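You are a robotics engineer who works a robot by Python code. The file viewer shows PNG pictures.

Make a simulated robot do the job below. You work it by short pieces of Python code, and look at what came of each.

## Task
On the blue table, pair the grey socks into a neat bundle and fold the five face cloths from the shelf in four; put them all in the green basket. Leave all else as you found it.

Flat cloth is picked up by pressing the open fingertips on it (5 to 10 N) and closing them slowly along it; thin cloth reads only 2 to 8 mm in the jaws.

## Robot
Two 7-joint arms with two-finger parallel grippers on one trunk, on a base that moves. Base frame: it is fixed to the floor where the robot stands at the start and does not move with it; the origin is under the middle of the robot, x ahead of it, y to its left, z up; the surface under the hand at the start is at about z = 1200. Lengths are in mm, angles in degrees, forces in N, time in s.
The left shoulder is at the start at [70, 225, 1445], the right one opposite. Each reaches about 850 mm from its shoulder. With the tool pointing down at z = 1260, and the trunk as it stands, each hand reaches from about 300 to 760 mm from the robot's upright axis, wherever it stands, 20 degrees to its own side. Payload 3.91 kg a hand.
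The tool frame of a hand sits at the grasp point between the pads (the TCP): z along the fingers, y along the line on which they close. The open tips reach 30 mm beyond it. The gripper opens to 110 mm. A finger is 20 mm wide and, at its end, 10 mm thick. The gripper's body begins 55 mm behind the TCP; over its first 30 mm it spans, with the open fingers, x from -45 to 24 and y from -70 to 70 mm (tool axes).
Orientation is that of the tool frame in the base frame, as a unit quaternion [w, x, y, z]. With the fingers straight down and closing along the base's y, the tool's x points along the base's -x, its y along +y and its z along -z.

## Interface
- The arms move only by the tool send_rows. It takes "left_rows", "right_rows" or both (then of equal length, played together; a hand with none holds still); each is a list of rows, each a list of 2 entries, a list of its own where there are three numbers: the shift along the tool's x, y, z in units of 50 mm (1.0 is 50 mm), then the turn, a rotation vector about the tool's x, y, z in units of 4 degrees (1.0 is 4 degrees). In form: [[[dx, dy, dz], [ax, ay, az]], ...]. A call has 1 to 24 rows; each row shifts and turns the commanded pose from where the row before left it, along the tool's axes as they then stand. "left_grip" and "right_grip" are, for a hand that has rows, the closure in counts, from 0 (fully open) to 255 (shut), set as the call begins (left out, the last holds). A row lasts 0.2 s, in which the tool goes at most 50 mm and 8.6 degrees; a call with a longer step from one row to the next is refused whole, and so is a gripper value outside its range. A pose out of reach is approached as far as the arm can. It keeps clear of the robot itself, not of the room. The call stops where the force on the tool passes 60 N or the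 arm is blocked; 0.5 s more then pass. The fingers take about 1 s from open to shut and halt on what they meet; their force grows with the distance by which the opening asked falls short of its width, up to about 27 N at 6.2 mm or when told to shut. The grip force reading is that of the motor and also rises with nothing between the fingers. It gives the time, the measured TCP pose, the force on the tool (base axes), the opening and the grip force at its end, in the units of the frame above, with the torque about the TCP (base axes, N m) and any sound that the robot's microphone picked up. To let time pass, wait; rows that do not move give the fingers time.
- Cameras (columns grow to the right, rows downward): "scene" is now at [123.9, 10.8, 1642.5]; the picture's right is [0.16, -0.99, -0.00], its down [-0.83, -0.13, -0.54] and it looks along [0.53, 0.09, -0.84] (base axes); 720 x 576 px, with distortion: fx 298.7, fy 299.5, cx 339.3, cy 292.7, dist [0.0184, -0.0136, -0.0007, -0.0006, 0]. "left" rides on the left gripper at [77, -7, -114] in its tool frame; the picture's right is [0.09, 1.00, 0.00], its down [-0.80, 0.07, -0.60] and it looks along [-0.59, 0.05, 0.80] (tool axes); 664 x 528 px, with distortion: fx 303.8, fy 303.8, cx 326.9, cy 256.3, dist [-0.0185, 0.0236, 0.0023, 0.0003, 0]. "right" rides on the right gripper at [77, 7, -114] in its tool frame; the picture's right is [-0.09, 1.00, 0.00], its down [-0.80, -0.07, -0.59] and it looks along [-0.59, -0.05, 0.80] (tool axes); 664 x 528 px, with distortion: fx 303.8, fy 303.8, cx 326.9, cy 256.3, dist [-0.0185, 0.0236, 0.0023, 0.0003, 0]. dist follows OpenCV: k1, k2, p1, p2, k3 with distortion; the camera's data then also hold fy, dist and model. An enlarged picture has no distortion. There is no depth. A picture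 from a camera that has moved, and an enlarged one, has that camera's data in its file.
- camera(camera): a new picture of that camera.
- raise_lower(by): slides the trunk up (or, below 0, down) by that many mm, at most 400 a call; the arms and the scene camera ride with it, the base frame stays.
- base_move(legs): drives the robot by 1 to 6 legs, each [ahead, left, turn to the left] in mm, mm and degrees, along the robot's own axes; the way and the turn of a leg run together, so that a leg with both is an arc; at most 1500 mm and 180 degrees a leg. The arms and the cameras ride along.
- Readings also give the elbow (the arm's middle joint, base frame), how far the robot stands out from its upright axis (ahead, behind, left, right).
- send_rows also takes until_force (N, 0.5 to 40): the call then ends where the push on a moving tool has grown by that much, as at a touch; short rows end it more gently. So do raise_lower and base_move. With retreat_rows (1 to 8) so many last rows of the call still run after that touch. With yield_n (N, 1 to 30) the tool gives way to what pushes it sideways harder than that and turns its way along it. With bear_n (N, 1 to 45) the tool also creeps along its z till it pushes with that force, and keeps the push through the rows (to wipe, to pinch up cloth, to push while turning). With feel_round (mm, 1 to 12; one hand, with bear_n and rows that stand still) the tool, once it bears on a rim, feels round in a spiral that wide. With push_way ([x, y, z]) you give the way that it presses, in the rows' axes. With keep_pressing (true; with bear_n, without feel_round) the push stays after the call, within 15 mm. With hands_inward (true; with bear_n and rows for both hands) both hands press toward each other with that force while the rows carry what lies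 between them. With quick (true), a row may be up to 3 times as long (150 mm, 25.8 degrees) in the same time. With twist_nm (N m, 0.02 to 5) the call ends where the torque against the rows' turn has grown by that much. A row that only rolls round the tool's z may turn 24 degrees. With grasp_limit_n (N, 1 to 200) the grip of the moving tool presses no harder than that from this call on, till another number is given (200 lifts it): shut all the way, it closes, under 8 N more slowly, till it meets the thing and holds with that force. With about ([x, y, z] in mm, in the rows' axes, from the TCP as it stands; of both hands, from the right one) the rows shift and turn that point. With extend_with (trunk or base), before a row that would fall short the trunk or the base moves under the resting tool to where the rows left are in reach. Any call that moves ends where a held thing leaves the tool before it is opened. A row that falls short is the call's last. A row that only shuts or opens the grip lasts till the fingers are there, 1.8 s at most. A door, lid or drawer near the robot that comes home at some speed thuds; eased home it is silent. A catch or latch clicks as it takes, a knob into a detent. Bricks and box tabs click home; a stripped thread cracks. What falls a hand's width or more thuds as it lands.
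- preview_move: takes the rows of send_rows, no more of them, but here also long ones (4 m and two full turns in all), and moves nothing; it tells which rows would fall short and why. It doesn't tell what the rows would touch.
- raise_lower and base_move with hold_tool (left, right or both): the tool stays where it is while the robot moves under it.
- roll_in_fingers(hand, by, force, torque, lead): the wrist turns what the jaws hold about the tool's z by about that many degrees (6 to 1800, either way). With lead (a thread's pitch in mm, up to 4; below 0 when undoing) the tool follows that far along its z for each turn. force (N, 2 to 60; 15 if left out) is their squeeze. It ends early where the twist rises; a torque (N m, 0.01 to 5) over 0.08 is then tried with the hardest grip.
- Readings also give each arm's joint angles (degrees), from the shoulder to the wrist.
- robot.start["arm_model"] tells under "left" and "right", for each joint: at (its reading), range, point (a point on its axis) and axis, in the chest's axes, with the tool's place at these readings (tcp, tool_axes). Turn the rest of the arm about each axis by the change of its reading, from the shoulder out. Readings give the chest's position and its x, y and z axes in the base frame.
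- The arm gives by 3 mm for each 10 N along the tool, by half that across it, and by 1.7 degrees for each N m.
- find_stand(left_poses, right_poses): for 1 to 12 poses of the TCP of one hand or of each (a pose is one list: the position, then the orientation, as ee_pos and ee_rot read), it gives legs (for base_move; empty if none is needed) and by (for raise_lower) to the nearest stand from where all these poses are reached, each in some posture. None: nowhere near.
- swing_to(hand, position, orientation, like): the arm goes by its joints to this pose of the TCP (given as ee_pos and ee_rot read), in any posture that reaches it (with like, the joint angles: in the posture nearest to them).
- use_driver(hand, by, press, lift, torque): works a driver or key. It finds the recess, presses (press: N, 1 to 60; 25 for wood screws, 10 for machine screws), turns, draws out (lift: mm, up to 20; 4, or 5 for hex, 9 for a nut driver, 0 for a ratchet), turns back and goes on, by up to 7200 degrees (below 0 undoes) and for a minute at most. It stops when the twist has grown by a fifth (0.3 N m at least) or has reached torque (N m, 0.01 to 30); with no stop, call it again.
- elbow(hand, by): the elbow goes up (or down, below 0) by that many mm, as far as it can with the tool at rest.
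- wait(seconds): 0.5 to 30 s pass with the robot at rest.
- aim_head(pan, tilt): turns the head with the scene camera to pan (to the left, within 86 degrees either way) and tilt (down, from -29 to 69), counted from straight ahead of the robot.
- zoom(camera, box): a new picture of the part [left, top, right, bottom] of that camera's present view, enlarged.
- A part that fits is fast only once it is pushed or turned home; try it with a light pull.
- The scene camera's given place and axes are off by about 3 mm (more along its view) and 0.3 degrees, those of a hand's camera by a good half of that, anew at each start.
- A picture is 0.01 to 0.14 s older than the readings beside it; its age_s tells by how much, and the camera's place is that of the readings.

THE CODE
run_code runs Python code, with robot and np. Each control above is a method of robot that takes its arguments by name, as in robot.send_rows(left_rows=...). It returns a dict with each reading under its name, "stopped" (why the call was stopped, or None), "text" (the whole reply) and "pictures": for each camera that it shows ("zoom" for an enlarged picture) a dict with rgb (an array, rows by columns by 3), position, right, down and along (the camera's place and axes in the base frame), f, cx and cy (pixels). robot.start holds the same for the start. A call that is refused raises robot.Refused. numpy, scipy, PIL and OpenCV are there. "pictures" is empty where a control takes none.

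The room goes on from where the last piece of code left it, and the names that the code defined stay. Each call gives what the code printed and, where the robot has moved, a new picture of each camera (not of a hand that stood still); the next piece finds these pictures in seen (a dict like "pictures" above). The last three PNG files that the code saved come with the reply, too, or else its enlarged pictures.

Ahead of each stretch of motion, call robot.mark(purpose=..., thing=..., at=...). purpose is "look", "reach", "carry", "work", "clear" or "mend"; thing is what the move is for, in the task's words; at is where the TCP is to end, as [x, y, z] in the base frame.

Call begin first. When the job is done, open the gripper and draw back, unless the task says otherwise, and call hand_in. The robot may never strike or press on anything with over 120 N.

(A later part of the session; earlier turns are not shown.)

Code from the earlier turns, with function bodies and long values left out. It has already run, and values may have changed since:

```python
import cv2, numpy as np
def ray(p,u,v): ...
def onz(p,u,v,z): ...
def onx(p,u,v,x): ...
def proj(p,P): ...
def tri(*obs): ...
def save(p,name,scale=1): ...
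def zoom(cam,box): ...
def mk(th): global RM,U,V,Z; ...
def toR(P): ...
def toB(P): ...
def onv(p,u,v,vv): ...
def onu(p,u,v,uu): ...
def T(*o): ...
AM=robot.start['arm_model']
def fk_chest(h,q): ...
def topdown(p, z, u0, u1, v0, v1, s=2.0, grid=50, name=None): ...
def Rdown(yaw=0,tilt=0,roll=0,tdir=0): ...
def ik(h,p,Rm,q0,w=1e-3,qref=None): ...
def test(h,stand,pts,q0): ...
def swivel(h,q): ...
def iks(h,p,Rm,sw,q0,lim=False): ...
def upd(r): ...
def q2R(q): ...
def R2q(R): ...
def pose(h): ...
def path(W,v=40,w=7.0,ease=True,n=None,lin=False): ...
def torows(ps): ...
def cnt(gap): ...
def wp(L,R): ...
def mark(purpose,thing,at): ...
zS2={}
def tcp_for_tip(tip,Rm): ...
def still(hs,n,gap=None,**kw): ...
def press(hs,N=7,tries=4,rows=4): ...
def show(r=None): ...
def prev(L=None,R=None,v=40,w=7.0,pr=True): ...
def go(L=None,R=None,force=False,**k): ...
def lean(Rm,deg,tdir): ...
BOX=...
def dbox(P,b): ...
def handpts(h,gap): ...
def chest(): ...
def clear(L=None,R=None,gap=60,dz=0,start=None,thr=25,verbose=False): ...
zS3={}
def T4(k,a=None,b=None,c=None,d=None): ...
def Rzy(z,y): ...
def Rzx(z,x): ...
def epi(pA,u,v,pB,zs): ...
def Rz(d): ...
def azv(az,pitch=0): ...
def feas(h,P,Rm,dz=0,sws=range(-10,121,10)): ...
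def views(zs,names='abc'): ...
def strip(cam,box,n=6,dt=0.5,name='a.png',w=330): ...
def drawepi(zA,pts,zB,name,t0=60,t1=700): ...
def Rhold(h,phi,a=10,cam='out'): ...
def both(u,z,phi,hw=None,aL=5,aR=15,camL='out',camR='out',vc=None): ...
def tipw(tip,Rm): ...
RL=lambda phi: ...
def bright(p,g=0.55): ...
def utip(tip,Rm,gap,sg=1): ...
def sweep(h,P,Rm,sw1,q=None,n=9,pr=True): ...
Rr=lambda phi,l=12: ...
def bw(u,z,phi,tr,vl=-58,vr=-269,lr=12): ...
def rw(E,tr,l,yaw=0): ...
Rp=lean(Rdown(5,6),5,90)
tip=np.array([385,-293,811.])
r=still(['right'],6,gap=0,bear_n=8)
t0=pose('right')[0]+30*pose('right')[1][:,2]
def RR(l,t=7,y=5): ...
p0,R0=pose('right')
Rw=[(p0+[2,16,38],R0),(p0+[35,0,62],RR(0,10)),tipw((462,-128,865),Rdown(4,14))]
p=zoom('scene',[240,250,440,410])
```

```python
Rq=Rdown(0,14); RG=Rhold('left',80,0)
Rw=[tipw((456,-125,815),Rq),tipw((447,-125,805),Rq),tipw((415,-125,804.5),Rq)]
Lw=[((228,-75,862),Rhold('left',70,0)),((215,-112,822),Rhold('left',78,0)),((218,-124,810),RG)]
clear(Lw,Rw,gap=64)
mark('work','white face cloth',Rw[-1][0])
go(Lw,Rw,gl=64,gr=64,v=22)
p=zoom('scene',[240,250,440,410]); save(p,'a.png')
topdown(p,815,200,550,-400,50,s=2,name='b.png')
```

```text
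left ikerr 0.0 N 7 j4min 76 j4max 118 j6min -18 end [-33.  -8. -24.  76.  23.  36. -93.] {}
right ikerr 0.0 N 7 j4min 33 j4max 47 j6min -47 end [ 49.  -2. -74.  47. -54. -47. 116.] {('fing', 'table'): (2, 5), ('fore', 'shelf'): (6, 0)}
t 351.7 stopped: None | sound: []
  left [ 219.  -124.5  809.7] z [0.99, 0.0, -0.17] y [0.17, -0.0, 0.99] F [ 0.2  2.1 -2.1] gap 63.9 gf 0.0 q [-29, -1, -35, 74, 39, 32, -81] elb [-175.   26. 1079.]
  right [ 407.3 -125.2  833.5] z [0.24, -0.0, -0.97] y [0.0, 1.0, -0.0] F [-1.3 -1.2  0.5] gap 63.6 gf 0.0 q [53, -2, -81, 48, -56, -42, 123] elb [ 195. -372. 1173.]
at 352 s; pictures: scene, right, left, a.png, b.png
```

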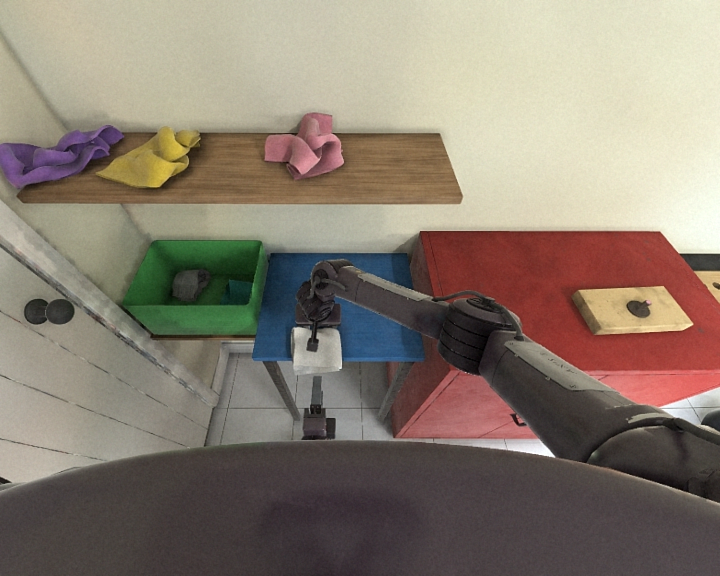

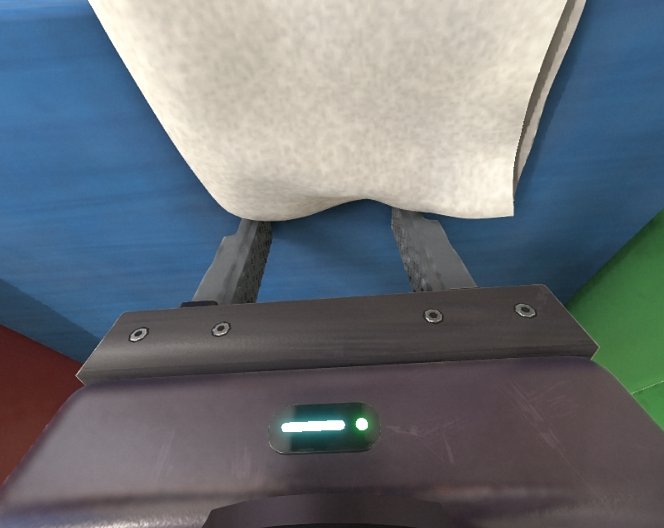

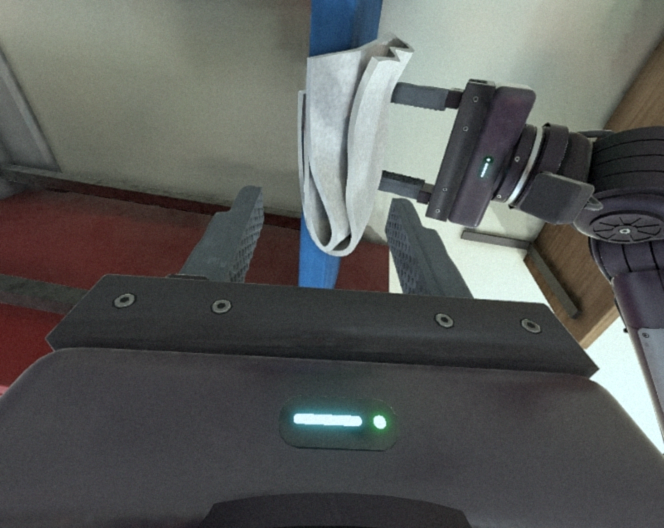

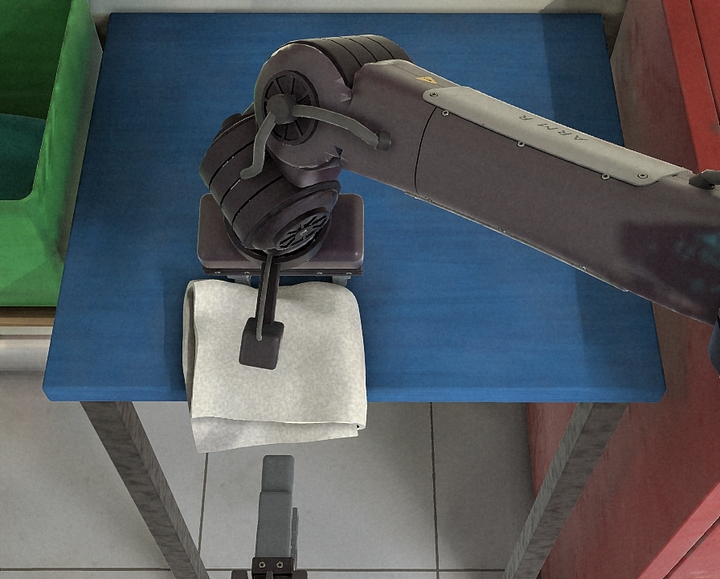

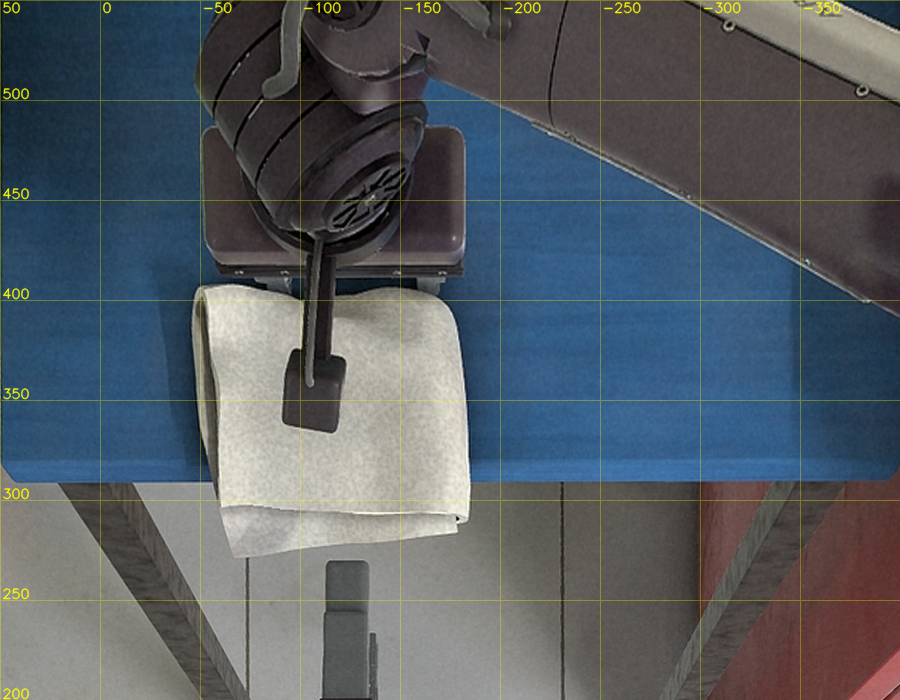

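```python
pr,Rrr=pose('right')
Rw=[(pr+[10,0,12],Rrr),(pr+[8,-25,60],Rdown(0,18)),((400,-215,935),Rdown(0,30))]
Lw=[((245,-122,811),RG),((270,-121,812),RG),((285,-120,813),RG)]
clear(Lw,Rw,gap=64)
mark('reach','white face cloth',(285,-120,813))
go(Lw,Rw,v=35)
r=still(['left'],1,gap=0); show(r)
p=zoom('scene',[240,250,440,410]); save(p,'a.png')
```

```text
left ikerr 0.0 N 7 j4min 74 j4max 74 j6min 30 end [-25.  -9. -20.  74.  20.  30. -94.] {('fing', 'table'): (11, 6)}
right ikerr 0.0 N 7 j4min 46 j4max 91 j6min -58 end [ 52.  24. -77.  91. -59. -58. 132.] {('fing', 'table'): (2, 0)}
t 354.2 stopped: None | sound: []
  left [ 284.6 -120.2  812.8] z [0.98, -0.0, -0.17] y [0.17, -0.0, 0.98] F [-1.3  2.5 -2.7] gap 63.9 gf 0.0 q [-21, -2, -34, 72, 36, 26, -81] elb [-137.   24. 1064.]
  right [ 400.5 -214.6  933.9] z [0.5, 0.01, -0.87] y [-0.0, 1.0, 0.01] F [-0.1  1.4 -0.7] gap 63.6 gf 0.0 q [55, 25, -80, 92, -59, -56, 134] elb [ 187. -512. 1190.]
t 356.3 stopped: None | sound: []
  left [ 284.6 -120.6  813.4] z [0.98, 0.0, -0.17] y [0.17, -0.0, 0.98] F [ 0.5  2.8 -0.3] gap 10.5 gf 26.5 q [-21, -2, -34, 72, 36, 26, -81] elb [-137.   24. 1064.]
  right [ 400.4 -214.9  934.2] z [0.5, 0.01, -0.87] y [-0.0, 1.0, 0.01] F [ 0.   1.4 -0.7] gap 63.6 gf 0.1 q [55, 25, -80, 92, -59, -56, 134] elb [ 187. -512. 1190.]
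at 356 s; pictures: scene, right, left, a.png
```

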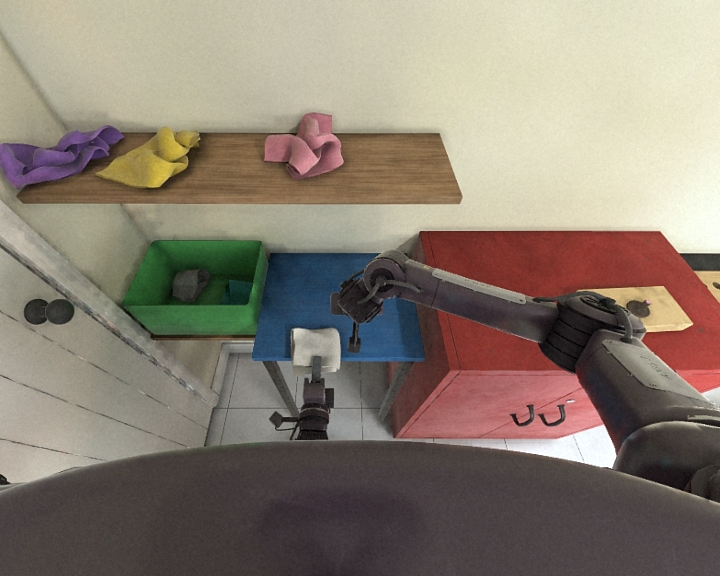

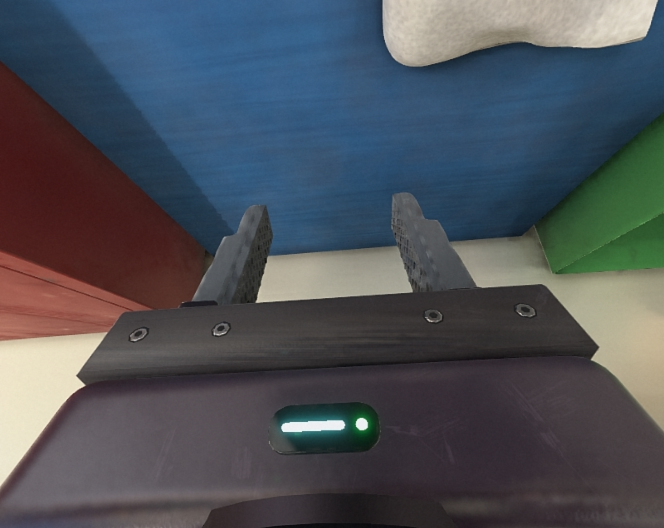

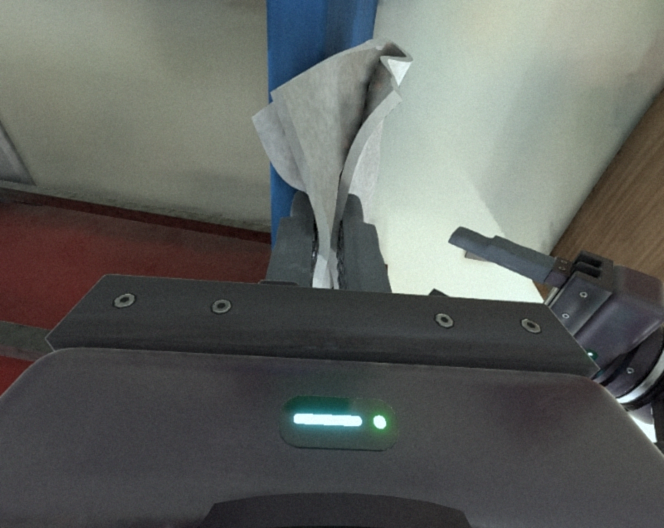

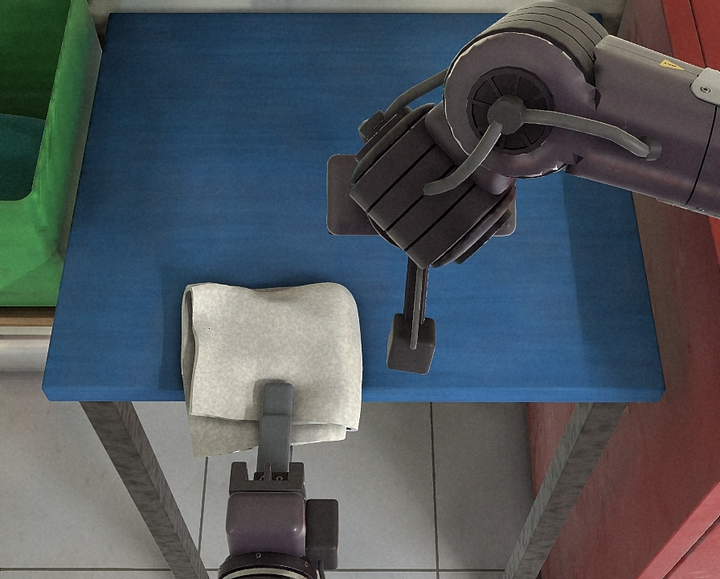

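```python
p=zoom('scene',[245,95,365,191]); save(p,'a.png'); zP1=p
p=zoom('scene',[120,225,280,353]); save(p,'b.png')
p=zoom('scene',[0,95,210,205]); save(p,'c.png')
```

```text
at 356 s; pictures: a.png, b.png, c.png
```

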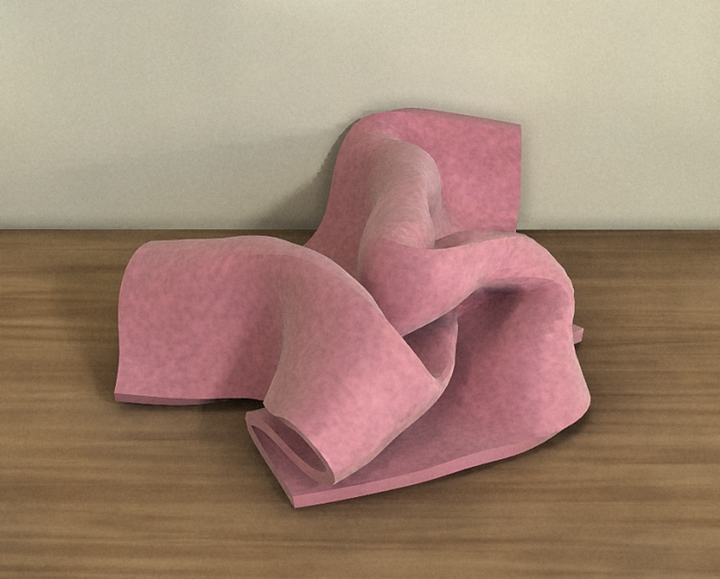

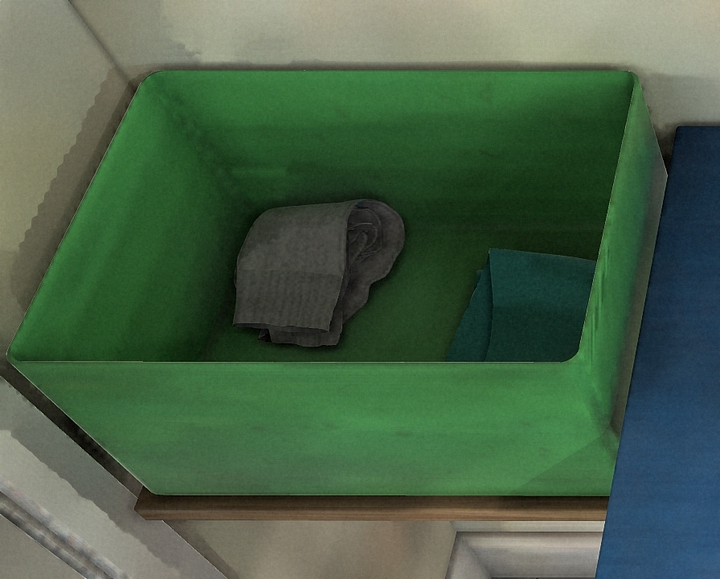

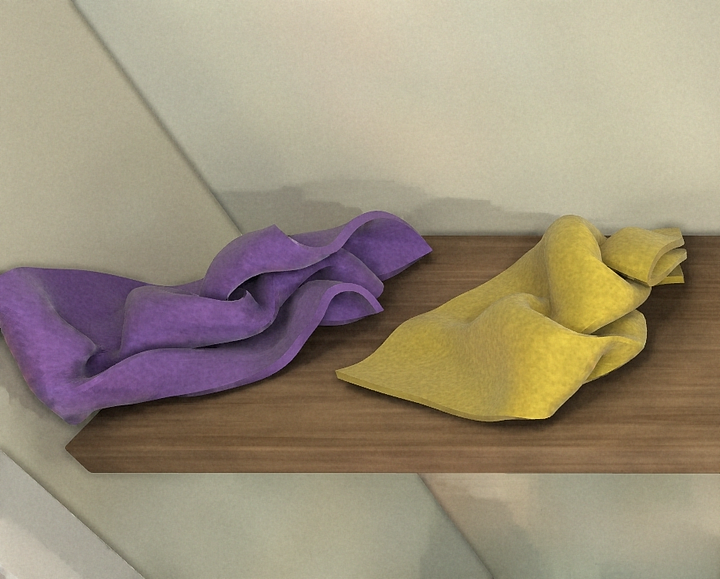

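```python
HL=lambda phi: Rhold('left',phi,0)
RH=lambda az,pt=-5: Rzx(azv(az,pt),(0,0,-1))
Lw=[((288,-120,880),HL(80)),((350,10,985),HL(68)),((490,130,990),HL(50)),((545,153,980),HL(43)),((602,158,955),HL(35))]
Rw=[((385,-270,965),Rdown(5,42)),((340,-300,1000),Rdown(15,58)),((290,-300,1030),Rdown(28,74)),((262,-285,1045),Rdown(36,85)),((250,-275,1050),RH(40))]
print(RH(40).round(2)); print(Rdown(40,85).round(2))
print(prev(Lw,Rw)); clear(Lw,Rw,gap=30)
print(feas('right',(250,-275,1050),RH(40)))
```

```text
[[-0.1 -0.6  0.8]
 [-0.1  0.8  0.6]
 [-1.   0.  -0.1]]
[[-0.1 -0.1  1. ]
 [-0.6  0.8  0. ]
 [-0.8 -0.6 -0.1]]
True
left ikerr 0.0 N 25 j4min 56 j4max 120 j6min -57 end [ 35.   8.  12.  56. -14. -57. -90.] {('fing', 'table'): (8, 0), ('wrist', 'shelf'): (10, 20)}
right ikerr 82.6 N 25 j4min 91 j4max 136 j6min -115 end [  95.    7. -147.  136.  -43. -111.  172.] {}
[(-10, [-40, -9, 14, 127, -56, -1, -2]), (0, [-42, 0, 8, 128, -46, 2, 1]), (10, [-43, 10, 3, 129, -36, 4, 5]), (20, [-44, 20, -2, 129, -25, 6, 9]), (30, [-43, 30, -8, 129, -14, 7, 13]), (40, [-41, 39, -15, 130, -3, 8, 17]), (50, [-36, 48, -23, 130, 8, 8, 21]), (60, [-28, 57, -35, 129, 18, 7, 25]), (70, [-14, 64, -52, 129, 29, 6, 29]), (80, [8, 68, -78, 128, 40, 4, 33]), (90, [34, 68, -108, 128, 50, 1, 37]), (100, [54, 63, -131, 127, 60, -2, 40])]
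at 356 s; pictures: scene
```

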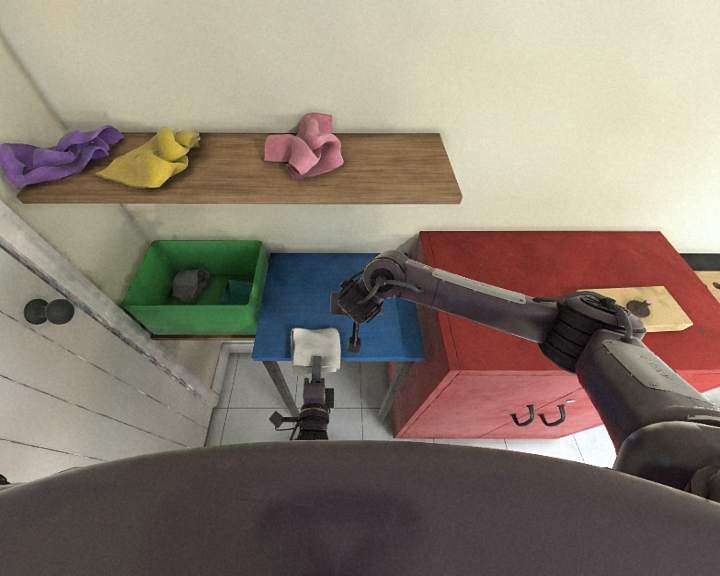

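```python
RT=lambda az,t: Rz(az)@Rdown(0,t)
Rw=[((385,-255,960),RT(12,42)),((345,-275,995),RT(24,58)),((300,-280,1025),RT(34,72)),((275,-275,1042),RT(40,81)),((265,-270,1050),RT(42,85))]
print(prev(Lw,Rw)); clear(Lw,Rw,gap=30)
print(robot.preview_move(right_rows=torows(path(wp(None,Rw),40,7,False)['right']))['text'])
print(feas('right',pose('right')[0],pose('right')[1]))
```

```text
True
left ikerr 0.0 N 20 j4min 55 j4max 120 j6min -57 end [ 35.  10.   9.  55. -18. -56. -85.] {('fing', 'table'): (8, 0), ('wrist', 'shelf'): (8, 18)}
right ikerr 0.0 N 20 j4min 91 j4max 126 j6min -56 end [  44.   66. -114.  126.   49.   -0.   41.] {}
every row is in reach
[(-10, [3, -16, -28, 91, 58, -60, -34]), (0, [6, -9, -33, 91, 55, -65, -23]), (10, [8, -2, -39, 93, 48, -70, -10]), (20, [10, 5, -42, 94, 34, -74, 9]), (30, [14, 12, -44, 96, 10, -76, 36]), (40, [20, 17, -46, 96, -19, -75, 67]), (50, [28, 20, -51, 94, -39, -72, 91]), (60, [36, 22, -58, 92, -50, -68, 108]), (70, [44, 24, -67, 91, -56, -63, 120]), (80, [52, 24, -76, 91, -58, -58, 130]), (90, [60, 24, -86, 91, -59, -53, 139]), (100, [68, 22, -96, 91, -58, -47, 147]), (110, [75, 20, -106, 91, -56, -42, 154]), (120, [82, 17, -115, 92, -53, -37, 161])]
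at 356 s; pictures: scene
```

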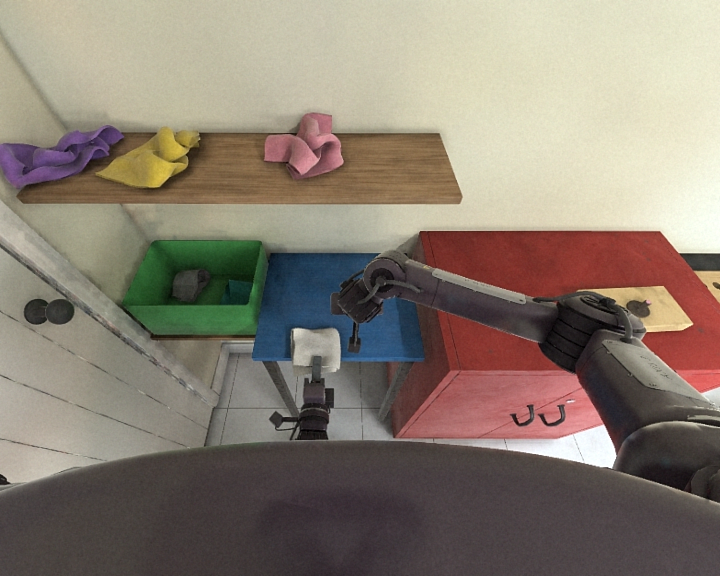

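```python
Lw=[((288,-120,880),HL(80)),((350,10,985),HL(68)),((490,130,988),HL(52)),((545,153,970),HL(44)),((602,158,950),HL(36))]
mark('carry','white face cloth',(548,158,770))
go(Lw,Rw,v=38)
p=zoom('scene',[150,205,330,349]); save(p,'a.png')
```

```text
t 360.9 stopped: None | sound: []
  left [602.2 158.2 949.8] z [0.59, 0.0, -0.81] y [0.81, 0.01, 0.59] F [-0.3  1.3 -1.3] gap 10.2 gf 25.2 q [36, 20, -6, 55, -30, -48, -60] elb [ 135.  146. 1132.]
  right [ 265.  -270.4 1049.8] z [0.74, 0.67, -0.09] y [-0.67, 0.74, -0.0] F [-1.2  0.4 -1. ] gap 63.6 gf 0.0 q [51, 65, -124, 126, 54, -1, 41] elb [  59. -670. 1253.]
at 361 s; pictures: scene, right, left, a.png
```

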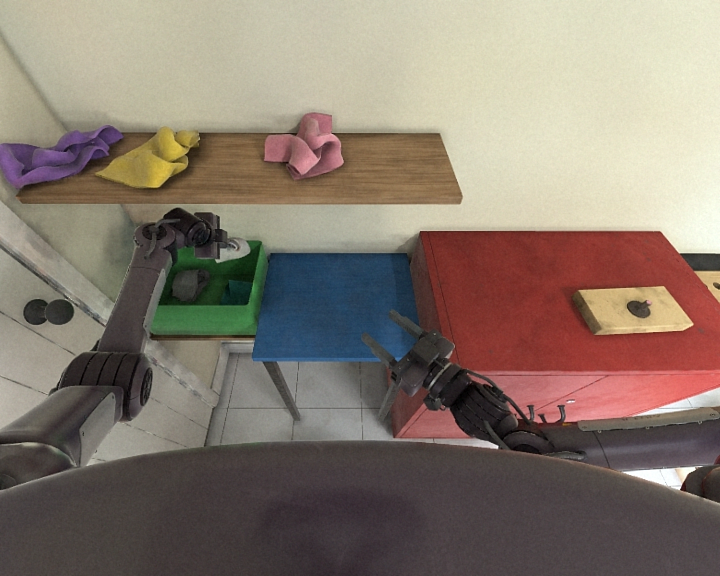

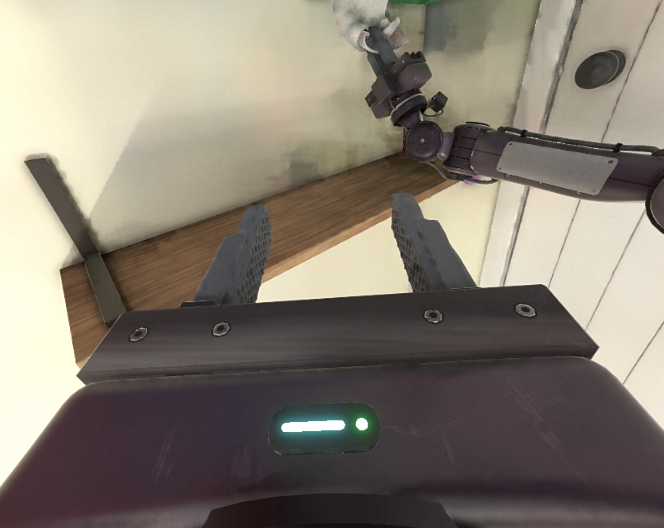

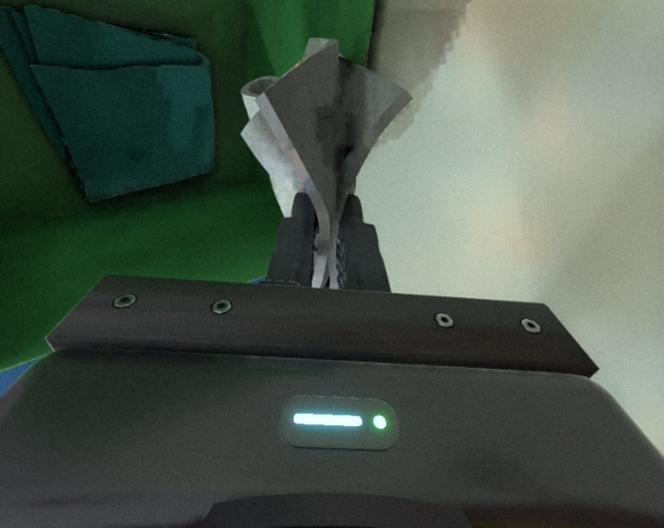

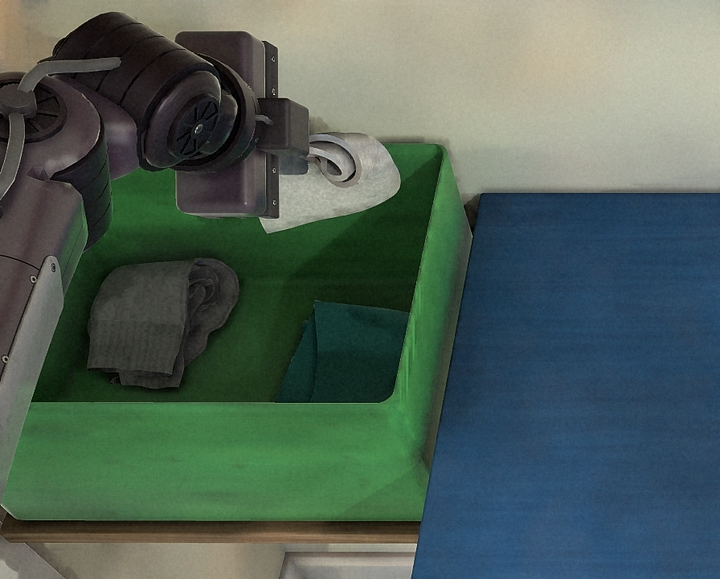

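```python
r=upd(robot.raise_lower(by=-103)); show(r)
Lw=[((585,158,825),HL(24)),((560,158,794),HL(12)),((548,158,770),HL(6))]
clear(Lw,None,gap=12)
go(Lw,v=22)
p=zoom('scene',[120,170,320,330]); save(p,'a.png')
```

```text
t 362.7 stopped: None | sound: []
  left [602.1 158.8 847. ] z [0.59, 0.0, -0.81] y [0.81, 0.01, 0.59] F [ 0.1  2.  -2.2] gap 10.2 gf 25.2 q [36, 20, -5, 55, -30, -48, -61] elb [ 135.  144. 1029.]
  right [ 264.9 -270.7  947.3] z [0.74, 0.67, -0.09] y [-0.67, 0.74, -0.0] F [0.3 1.7 0.7] gap 63.6 gf 0.1 q [52, 65, -125, 126, 54, -1, 41] elb [  60. -670. 1151.]
left ikerr 0.0 N 6 j4min 22 j4max 54 j6min -67 end [ 51.  12.   1.  22. -21. -66. -81.] {('body', 'bF'): (11, 5)}
t 364.9 stopped: None | sound: []
  left [550.1 158.6 769.4] z [0.1, 0.0, -0.99] y [0.99, -0.0, 0.1] F [ 0.3  0.7 -1.5] gap 9.9 gf 23.8 q [55, 14, -6, 16, -30, -62, -70] elb [ 203.  117. 1096.]
  right [ 265.  -270.7  946.9] z [0.74, 0.67, -0.09] y [-0.67, 0.74, -0.0] F [0.3 1.7 0.9] gap 63.6 gf 0.0 q [52, 65, -125, 126, 54, -1, 41] elb [  60. -670. 1151.]
at 365 s; pictures: scene, right, left, a.png
```

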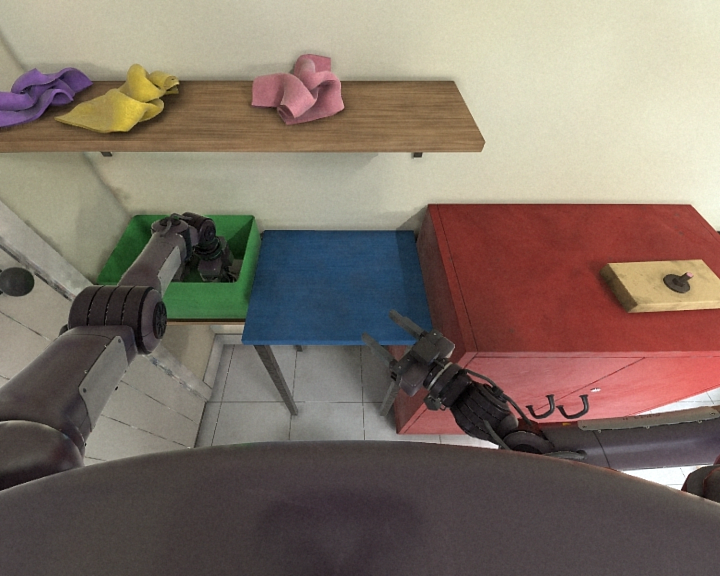

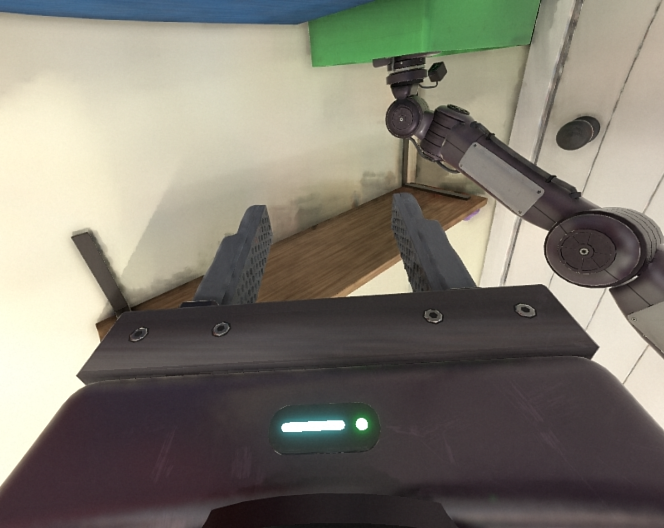

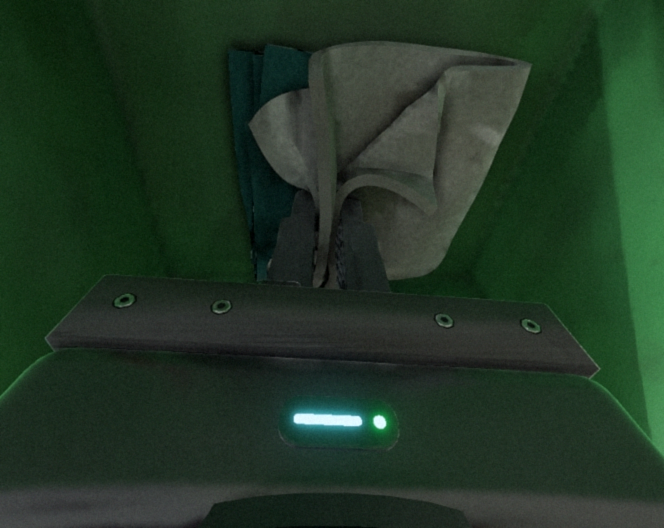

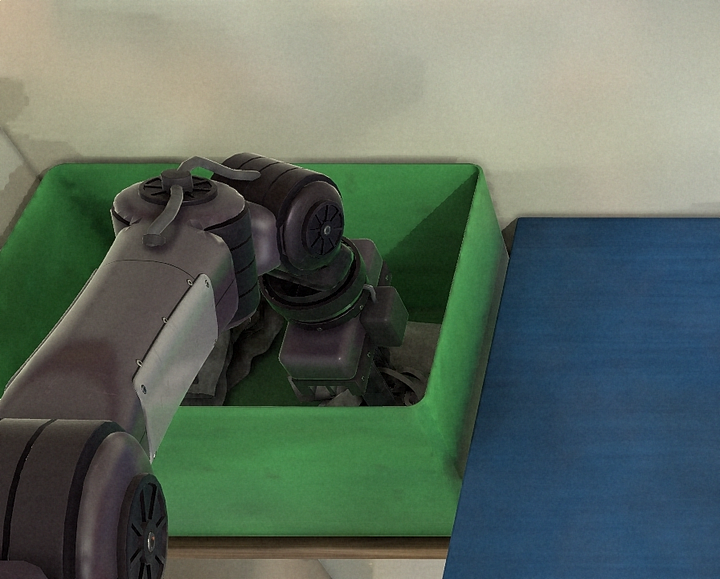

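```python
p=zoom('left',[200,20,560,308]); q=bright(p); save(q if isinstance(q,dict) else p,'a.png')
for px in [(530,65),(440,275),(228,47),(310,55)]:
    pass
pl=robot.camera(camera='left')['pictures']['left']
for px,z in [((530,65),735),((440,272),735),((228,47),705),((435,212),760),((445,72),745)]: print(px,toR(onz(pl,*px,z)).round(0))
```

```text
(530, 65) [639. 231. 735.]
(440, 272) [635. 113. 735.]
(228, 47) [505. 226. 705.]
(435, 212) [603. 171. 760.]
(445, 72) [597. 227. 745.]
at 365 s; pictures: a.png
```

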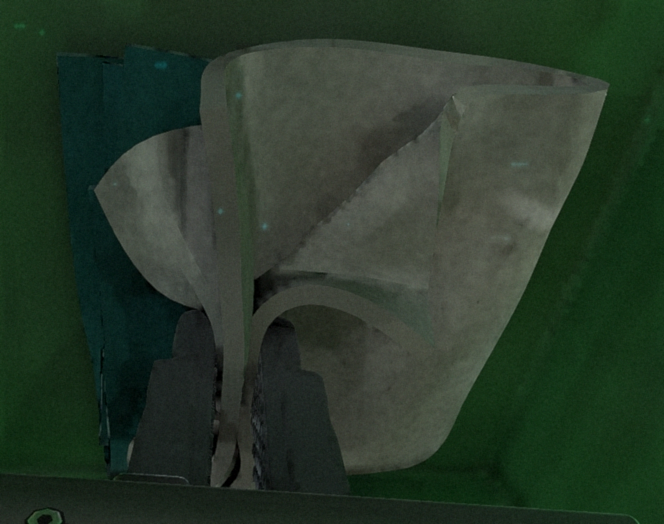

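```python
mark('clear','white face cloth',(420,130,975))
go([((545,158,783),HL(7))],gl=56,n=5,ease=False,quiet=True)
go([((546,161,822),HL(7)),((560,175,868),HL(9))],v=25)
p=zoom('left',[130,0,560,344]); save(bright(p),'a.png')
```

```text
t 368.8 stopped: None | sound: []
  left [559.2 175.3 867.9] z [0.16, -0.0, -0.99] y [0.99, -0.0, 0.16] F [-0.5  0.5 -0.9] gap 55.8 gf 0.0 q [52, 17, 4, 37, -50, -76, -55] elb [ 190.  136. 1086.]
  right [ 265.2 -270.6  946.8] z [0.74, 0.67, -0.09] y [-0.67, 0.74, -0.0] F [-0.1  1.6  1.3] gap 63.6 gf 0.1 q [52, 65, -125, 126, 54, -1, 41] elb [  60. -670. 1151.]
at 369 s; pictures: scene, left, a.png
```

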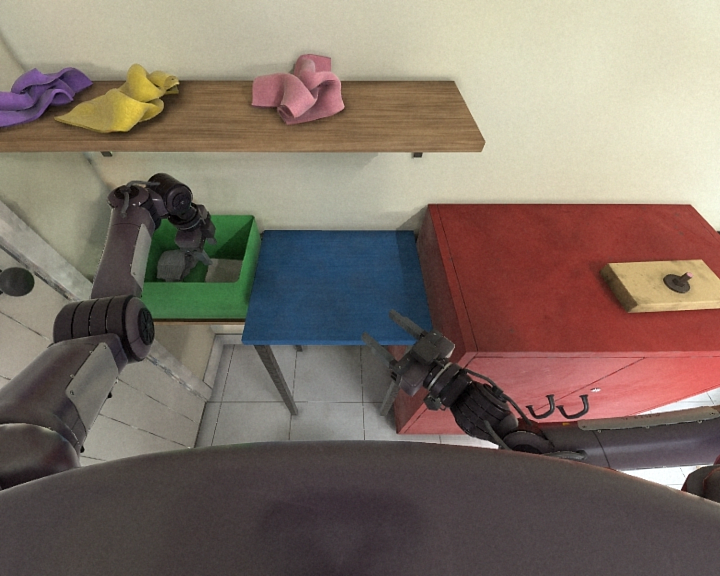

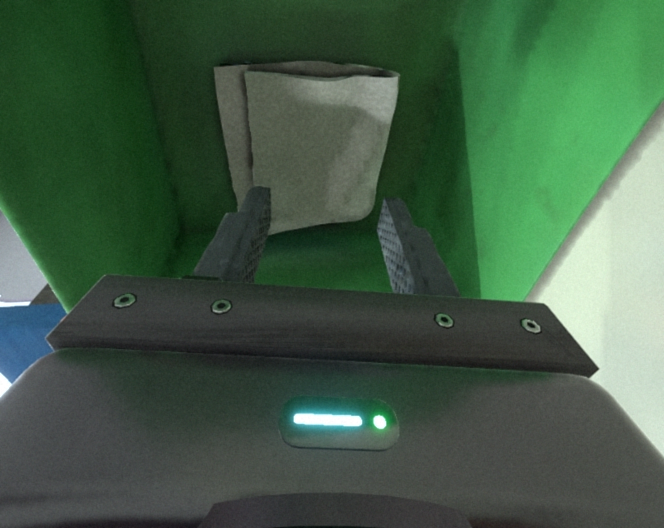

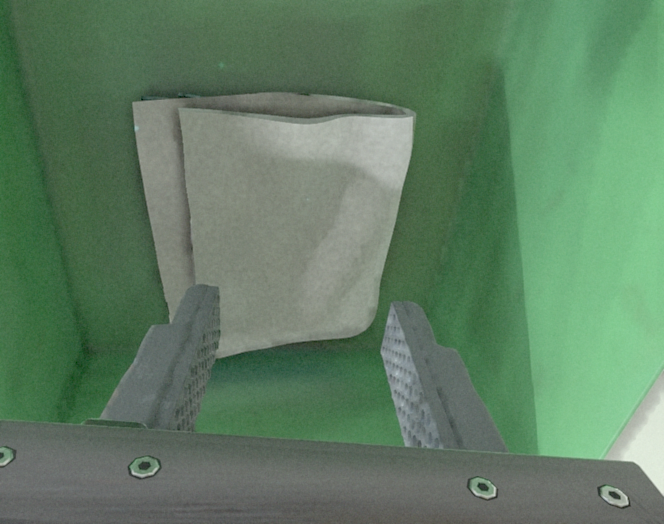

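```python
zP2=zoom('scene',[235,42,355,138]); save(zP2,'a.png')
zY2=zoom('scene',[50,45,190,157]); save(zY2,'b.png')
zU2=zoom('scene',[0,50,110,138]); save(zU2,'c.png')
print(BOX)
```

```text
{'shelf': ((466, -401, 1180), (698, 421, 1200)), 'table': ((320, -405, 770), (698, 57, 800)), 'cab': ((256, -1300, 0), (698, -435, 882)), 'wall': ((698, -2000, 0), (900, 900, 2500)), 'lwall': ((-500, 421, 0), (900, 600, 2500)), 'frame': ((380, 403, 0), (460, 430, 2100)), 'knob': ((283, 355, 1045), (343, 421, 1108)), 'bF': ((450, 66, 690), (457, 419, 861)), 'bB': ((687, 66, 690), (695, 419, 861)), 'bR': ((450, 66, 690), (695, 73, 861)), 'bL': ((450, 413, 690), (695, 420, 861)), 'bfloor': ((436, 58, 670), (695, 420, 698)), 'brR': ((520, -375, 1160), (698, -347, 1180)), 'brL': ((520, 367, 1160), (698, 395, 1180))}
at 369 s; pictures: a.png, b.png, c.png
```

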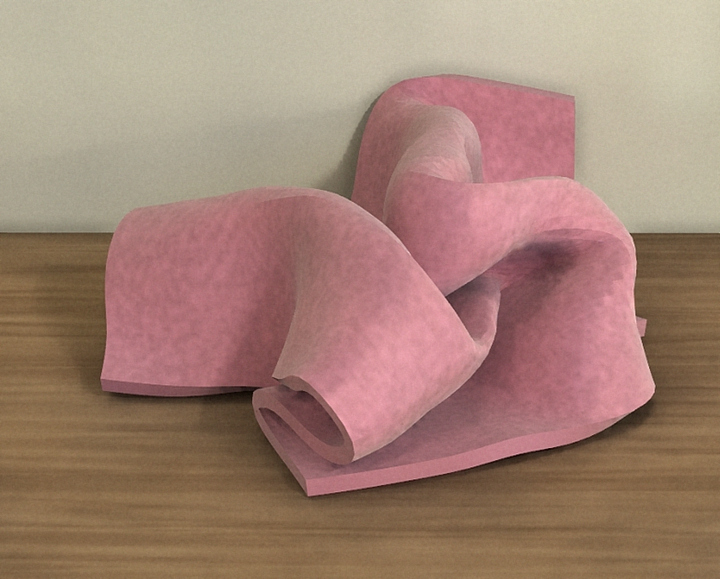

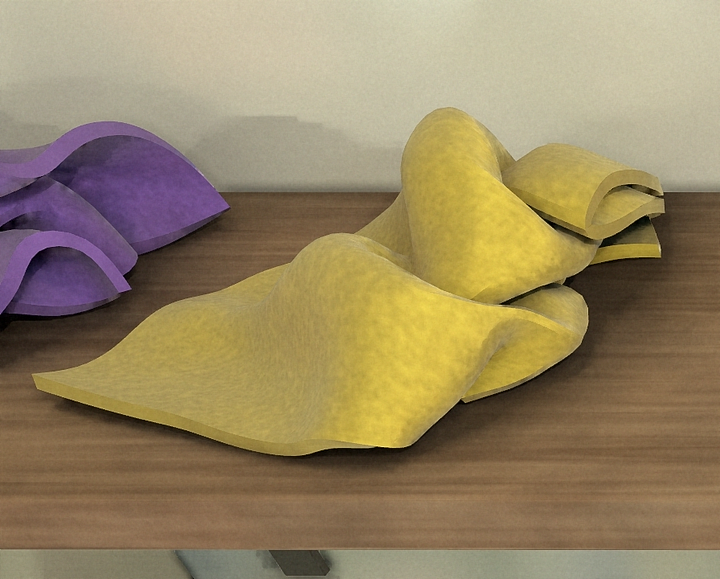

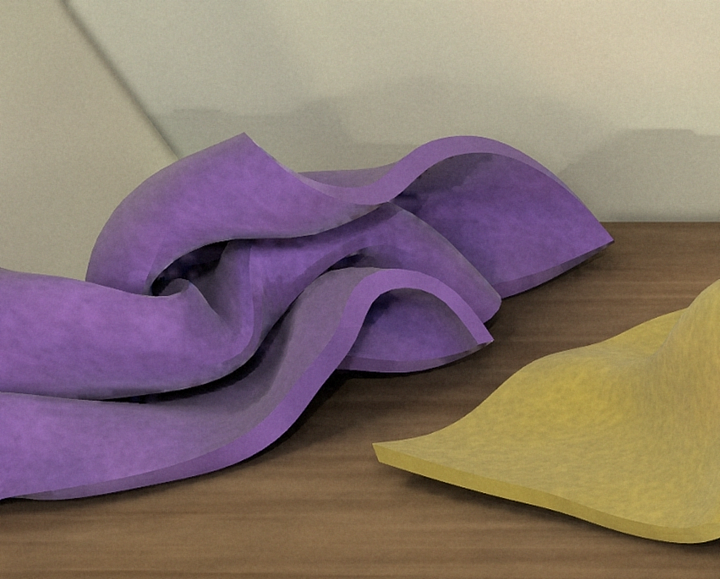

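```python
print('A',T((zP1,115,395),(zP2,102,380)))
print('A bottom on shelf?',toR(onz(zP1,115,402,1202)),toR(onz(zP2,102,390,1202)))
print('front',T((zP1,294,496),(zP2,307,480)), toR(onz(zP2,307,496,1201)),toR(onz(zP1,294,507,1201)))
print('wall',T((zP1,521,125),(zP2,574,96)))
for nm in ['zS2','zS3','zS4','zS5']:
    z=globals()[nm]; print(nm,list(z.keys()),[toR(np.array(v['position'])).round(0) for v in z.values()][:1])
print(toR(np.array(zP1['position'])),toR(np.array(zP2['position'])))
for t in (20,30,40,50):
    Rm=Rdown(0,t); print(t,feas('left',tcp_for_tip((597,-35,1207),Rm),Rm,dz=103,sws=range(0,91,15)))
```

```text
A (array([ 578.1,  -25.4, 1203.4]), [0.1, 0.1])
A bottom on shelf? [ 576.1  -25.3 1202. ] [ 575.1  -25.7 1202. ]
front (array([ 524.9,  -90.5, 1201. ]), [0.0, 0.0]) [ 516.1  -91.3 1201. ] [ 519.  -91. 1201.]
wall (array([ 703.6, -161. , 1232.9]), [0.1, 0.1])
zS2 ['purple', 'yellow', 'teal', 'pink', 'white'] [array([  86., -145., 1645.])]
zS3 ['purple', 'yellow', 'teal', 'pink', 'white'] [array([  86., -145., 1376.])]
zS4 ['purple', 'yellow', 'teal', 'pink', 'white'] [array([   8., -145., 1551.])]
zS5 ['purple', 'yellow', 'pink', 'white'] [array([  12., -180., 1421.])]
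[  10.7 -180.6 1550.2] [  12.4 -180.1 1447.1]
20 [(0, [67, -9, 14, 55, -59, -109, 55])]
30 []
40 [(15, [55, -1, 0, 75, -77, -91, 78]), (75, [80, 26, -54, 73, -82, -44, 120]), (90, [89, 29, -71, 75, -76, -32, 126])]
50 [(0, [42, -8, -16, 89, 56, -78, -40]), (15, [39, 4, -14, 94, -6, -83, 20]), (30, [48, 12, -15, 88, -59, -77, 73]), (45, [56, 19, -26, 86, -70, -69, 94]), (60, [64, 27, -39, 85, -72, -59, 107]), (75, [74, 32, -56, 86, -70, -49, 117]), (90, [86, 36, -74, 87, -65, -40, 126])]
at 369 s; pictures: none, as the robot has not moved
```

```python
for t in (20,25,30,35):
    Rm=lean(Rdown(0,t),7,-90); print(t,feas('left',tcp_for_tip((597,-35,1207),Rm),Rm,dz=195,sws=range(0,61,10)))
print(AM['left']['range'])
# shape of the flap from several views
z2=zS2['pink']; z3=zS3['pink']
save(z2,'a.png'); save(z3,'b.png')
```

```text
20 [(0, [55, -6, 12, 59, -55, -96, 51]), (10, [61, -2, 10, 49, -76, -92, 73]), (20, [64, 1, 3, 45, -83, -85, 82])]
25 [(0, [49, -6, 8, 69, -44, -93, 43]), (10, [56, -2, 6, 59, -74, -88, 72]), (20, [59, 2, 0, 55, -82, -81, 83]), (60, [70, 17, -37, 54, -83, -47, 105])]
30 [(0, [42, -6, 2, 78, -23, -90, 26]), (10, [49, -1, 3, 68, -65, -85, 66]), (20, [53, 4, -3, 64, -76, -79, 80]), (30, [56, 9, -11, 63, -80, -71, 89]), (40, [59, 13, -20, 62, -81, -63, 96]), (50, [63, 17, -29, 62, -80, -55, 101]), (60, [67, 21, -39, 63, -79, -47, 106])]
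35 [(0, [37, -5, -2, 83, -6, -85, 13]), (10, [43, 0, 0, 77, -51, -82, 55]), (20, [47, 6, -5, 73, -66, -77, 74]), (30, [51, 11, -13, 71, -72, -70, 85]), (40, [54, 16, -21, 71, -74, -63, 94]), (50, [58, 20, -30, 71, -75, -55, 100]), (60, [63, 24, -40, 71, -73, -48, 106])]
[[-66.0, 170.0], [-23.0, 147.0], [-147.0, 147.0], [2.0, 144.0], [-84.0, 84.0], [-115.0, 115.0], [-172.0, 172.0]]
at 369 s; pictures: a.png, b.png
```

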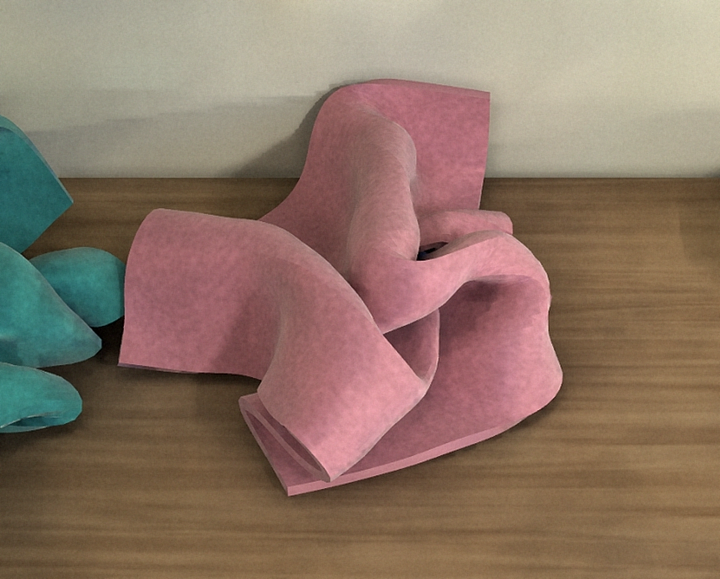

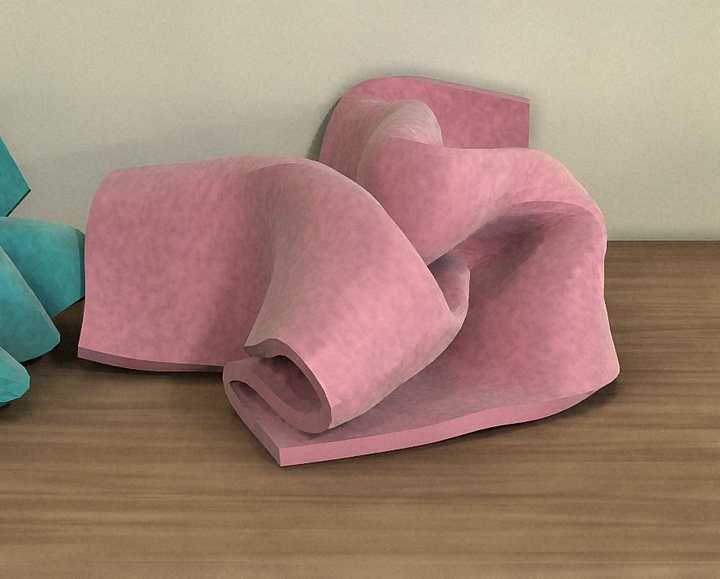

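```python
RS=lambda az,phi: Rz(az)@Rhold('left',phi,0)
for az in (-35,-45,-55,-65):
  for ph in (55,60):
    Rm=RS(az,ph); P=np.array([612,-45,1210])+20*Rm[:,1]-30*Rm[:,2]
    f=feas('left',P,Rm,dz=103,sws=range(0,91,15))
    print(az,ph,P.round(0),f[:4])
# left edge of the flap: intersect silhouette with plane v
for z,pts in ((zP2,[(102,380),(105,340),(106,300),(108,260),(117,225),(131,211)]),):
    drawepi(z,pts,z2,'e',400,800)
```

```text
-35 55 [ 601.  -37. 1244.] [(0, [53, 0, 15, 71, -76, -63, -54]), (15, [54, 9, 3, 72, -75, -52, -45]), (30, [56, 18, -10, 73, -72, -41, -36]), (45, [60, 26, -24, 74, -68, -30, -28])]
-35 60 [ 599.  -36. 1242.] [(0, [49, 1, 15, 76, -72, -58, -57]), (15, [50, 10, 3, 76, -71, -47, -47]), (30, [51, 20, -10, 77, -67, -37, -39]), (45, [56, 29, -24, 79, -61, -27, -30])]
-45 55 [ 603.  -36. 1244.] [(15, [59, 10, 5, 61, -82, -46, -51]), (30, [61, 18, -9, 63, -78, -34, -45]), (45, [64, 26, -24, 65, -73, -21, -38]), (60, [69, 33, -40, 68, -65, -10, -30])]
-45 60 [ 601.  -34. 1242.] [(0, [56, 3, 18, 64, -82, -53, -60]), (15, [55, 11, 5, 66, -78, -40, -53]), (30, [56, 20, -9, 68, -74, -28, -46]), (45, [60, 28, -24, 70, -67, -17, -38])]
-55 55 [ 604.  -34. 1244.] [(30, [67, 16, -6, 49, -84, -30, -56]), (45, [69, 23, -22, 52, -79, -16, -50]), (60, [74, 29, -39, 55, -72, -2, -43]), (75, [80, 35, -58, 59, -63, 10, -34])]
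-55 60 [ 603.  -32. 1242.] [(30, [63, 18, -7, 53, -81, -24, -56]), (45, [66, 26, -23, 56, -75, -10, -50]), (60, [70, 33, -40, 60, -67, 3, -42]), (75, [78, 39, -59, 64, -56, 14, -31])]
-65 55 [ 606.  -33. 1244.] [(75, [84, 24, -47, 35, -78, 10, -57]), (90, [89, 30, -72, 45, -64, 29, -43])]
-65 60 [ 605.  -31. 1242.] [(60, [77, 23, -31, 36, -80, 1, -63]), (75, [81, 29, -53, 44, -71, 19, -52]), (90, [89, 35, -77, 53, -54, 34, -36])]
at 369 s; pictures: e1.png, e2.png
```

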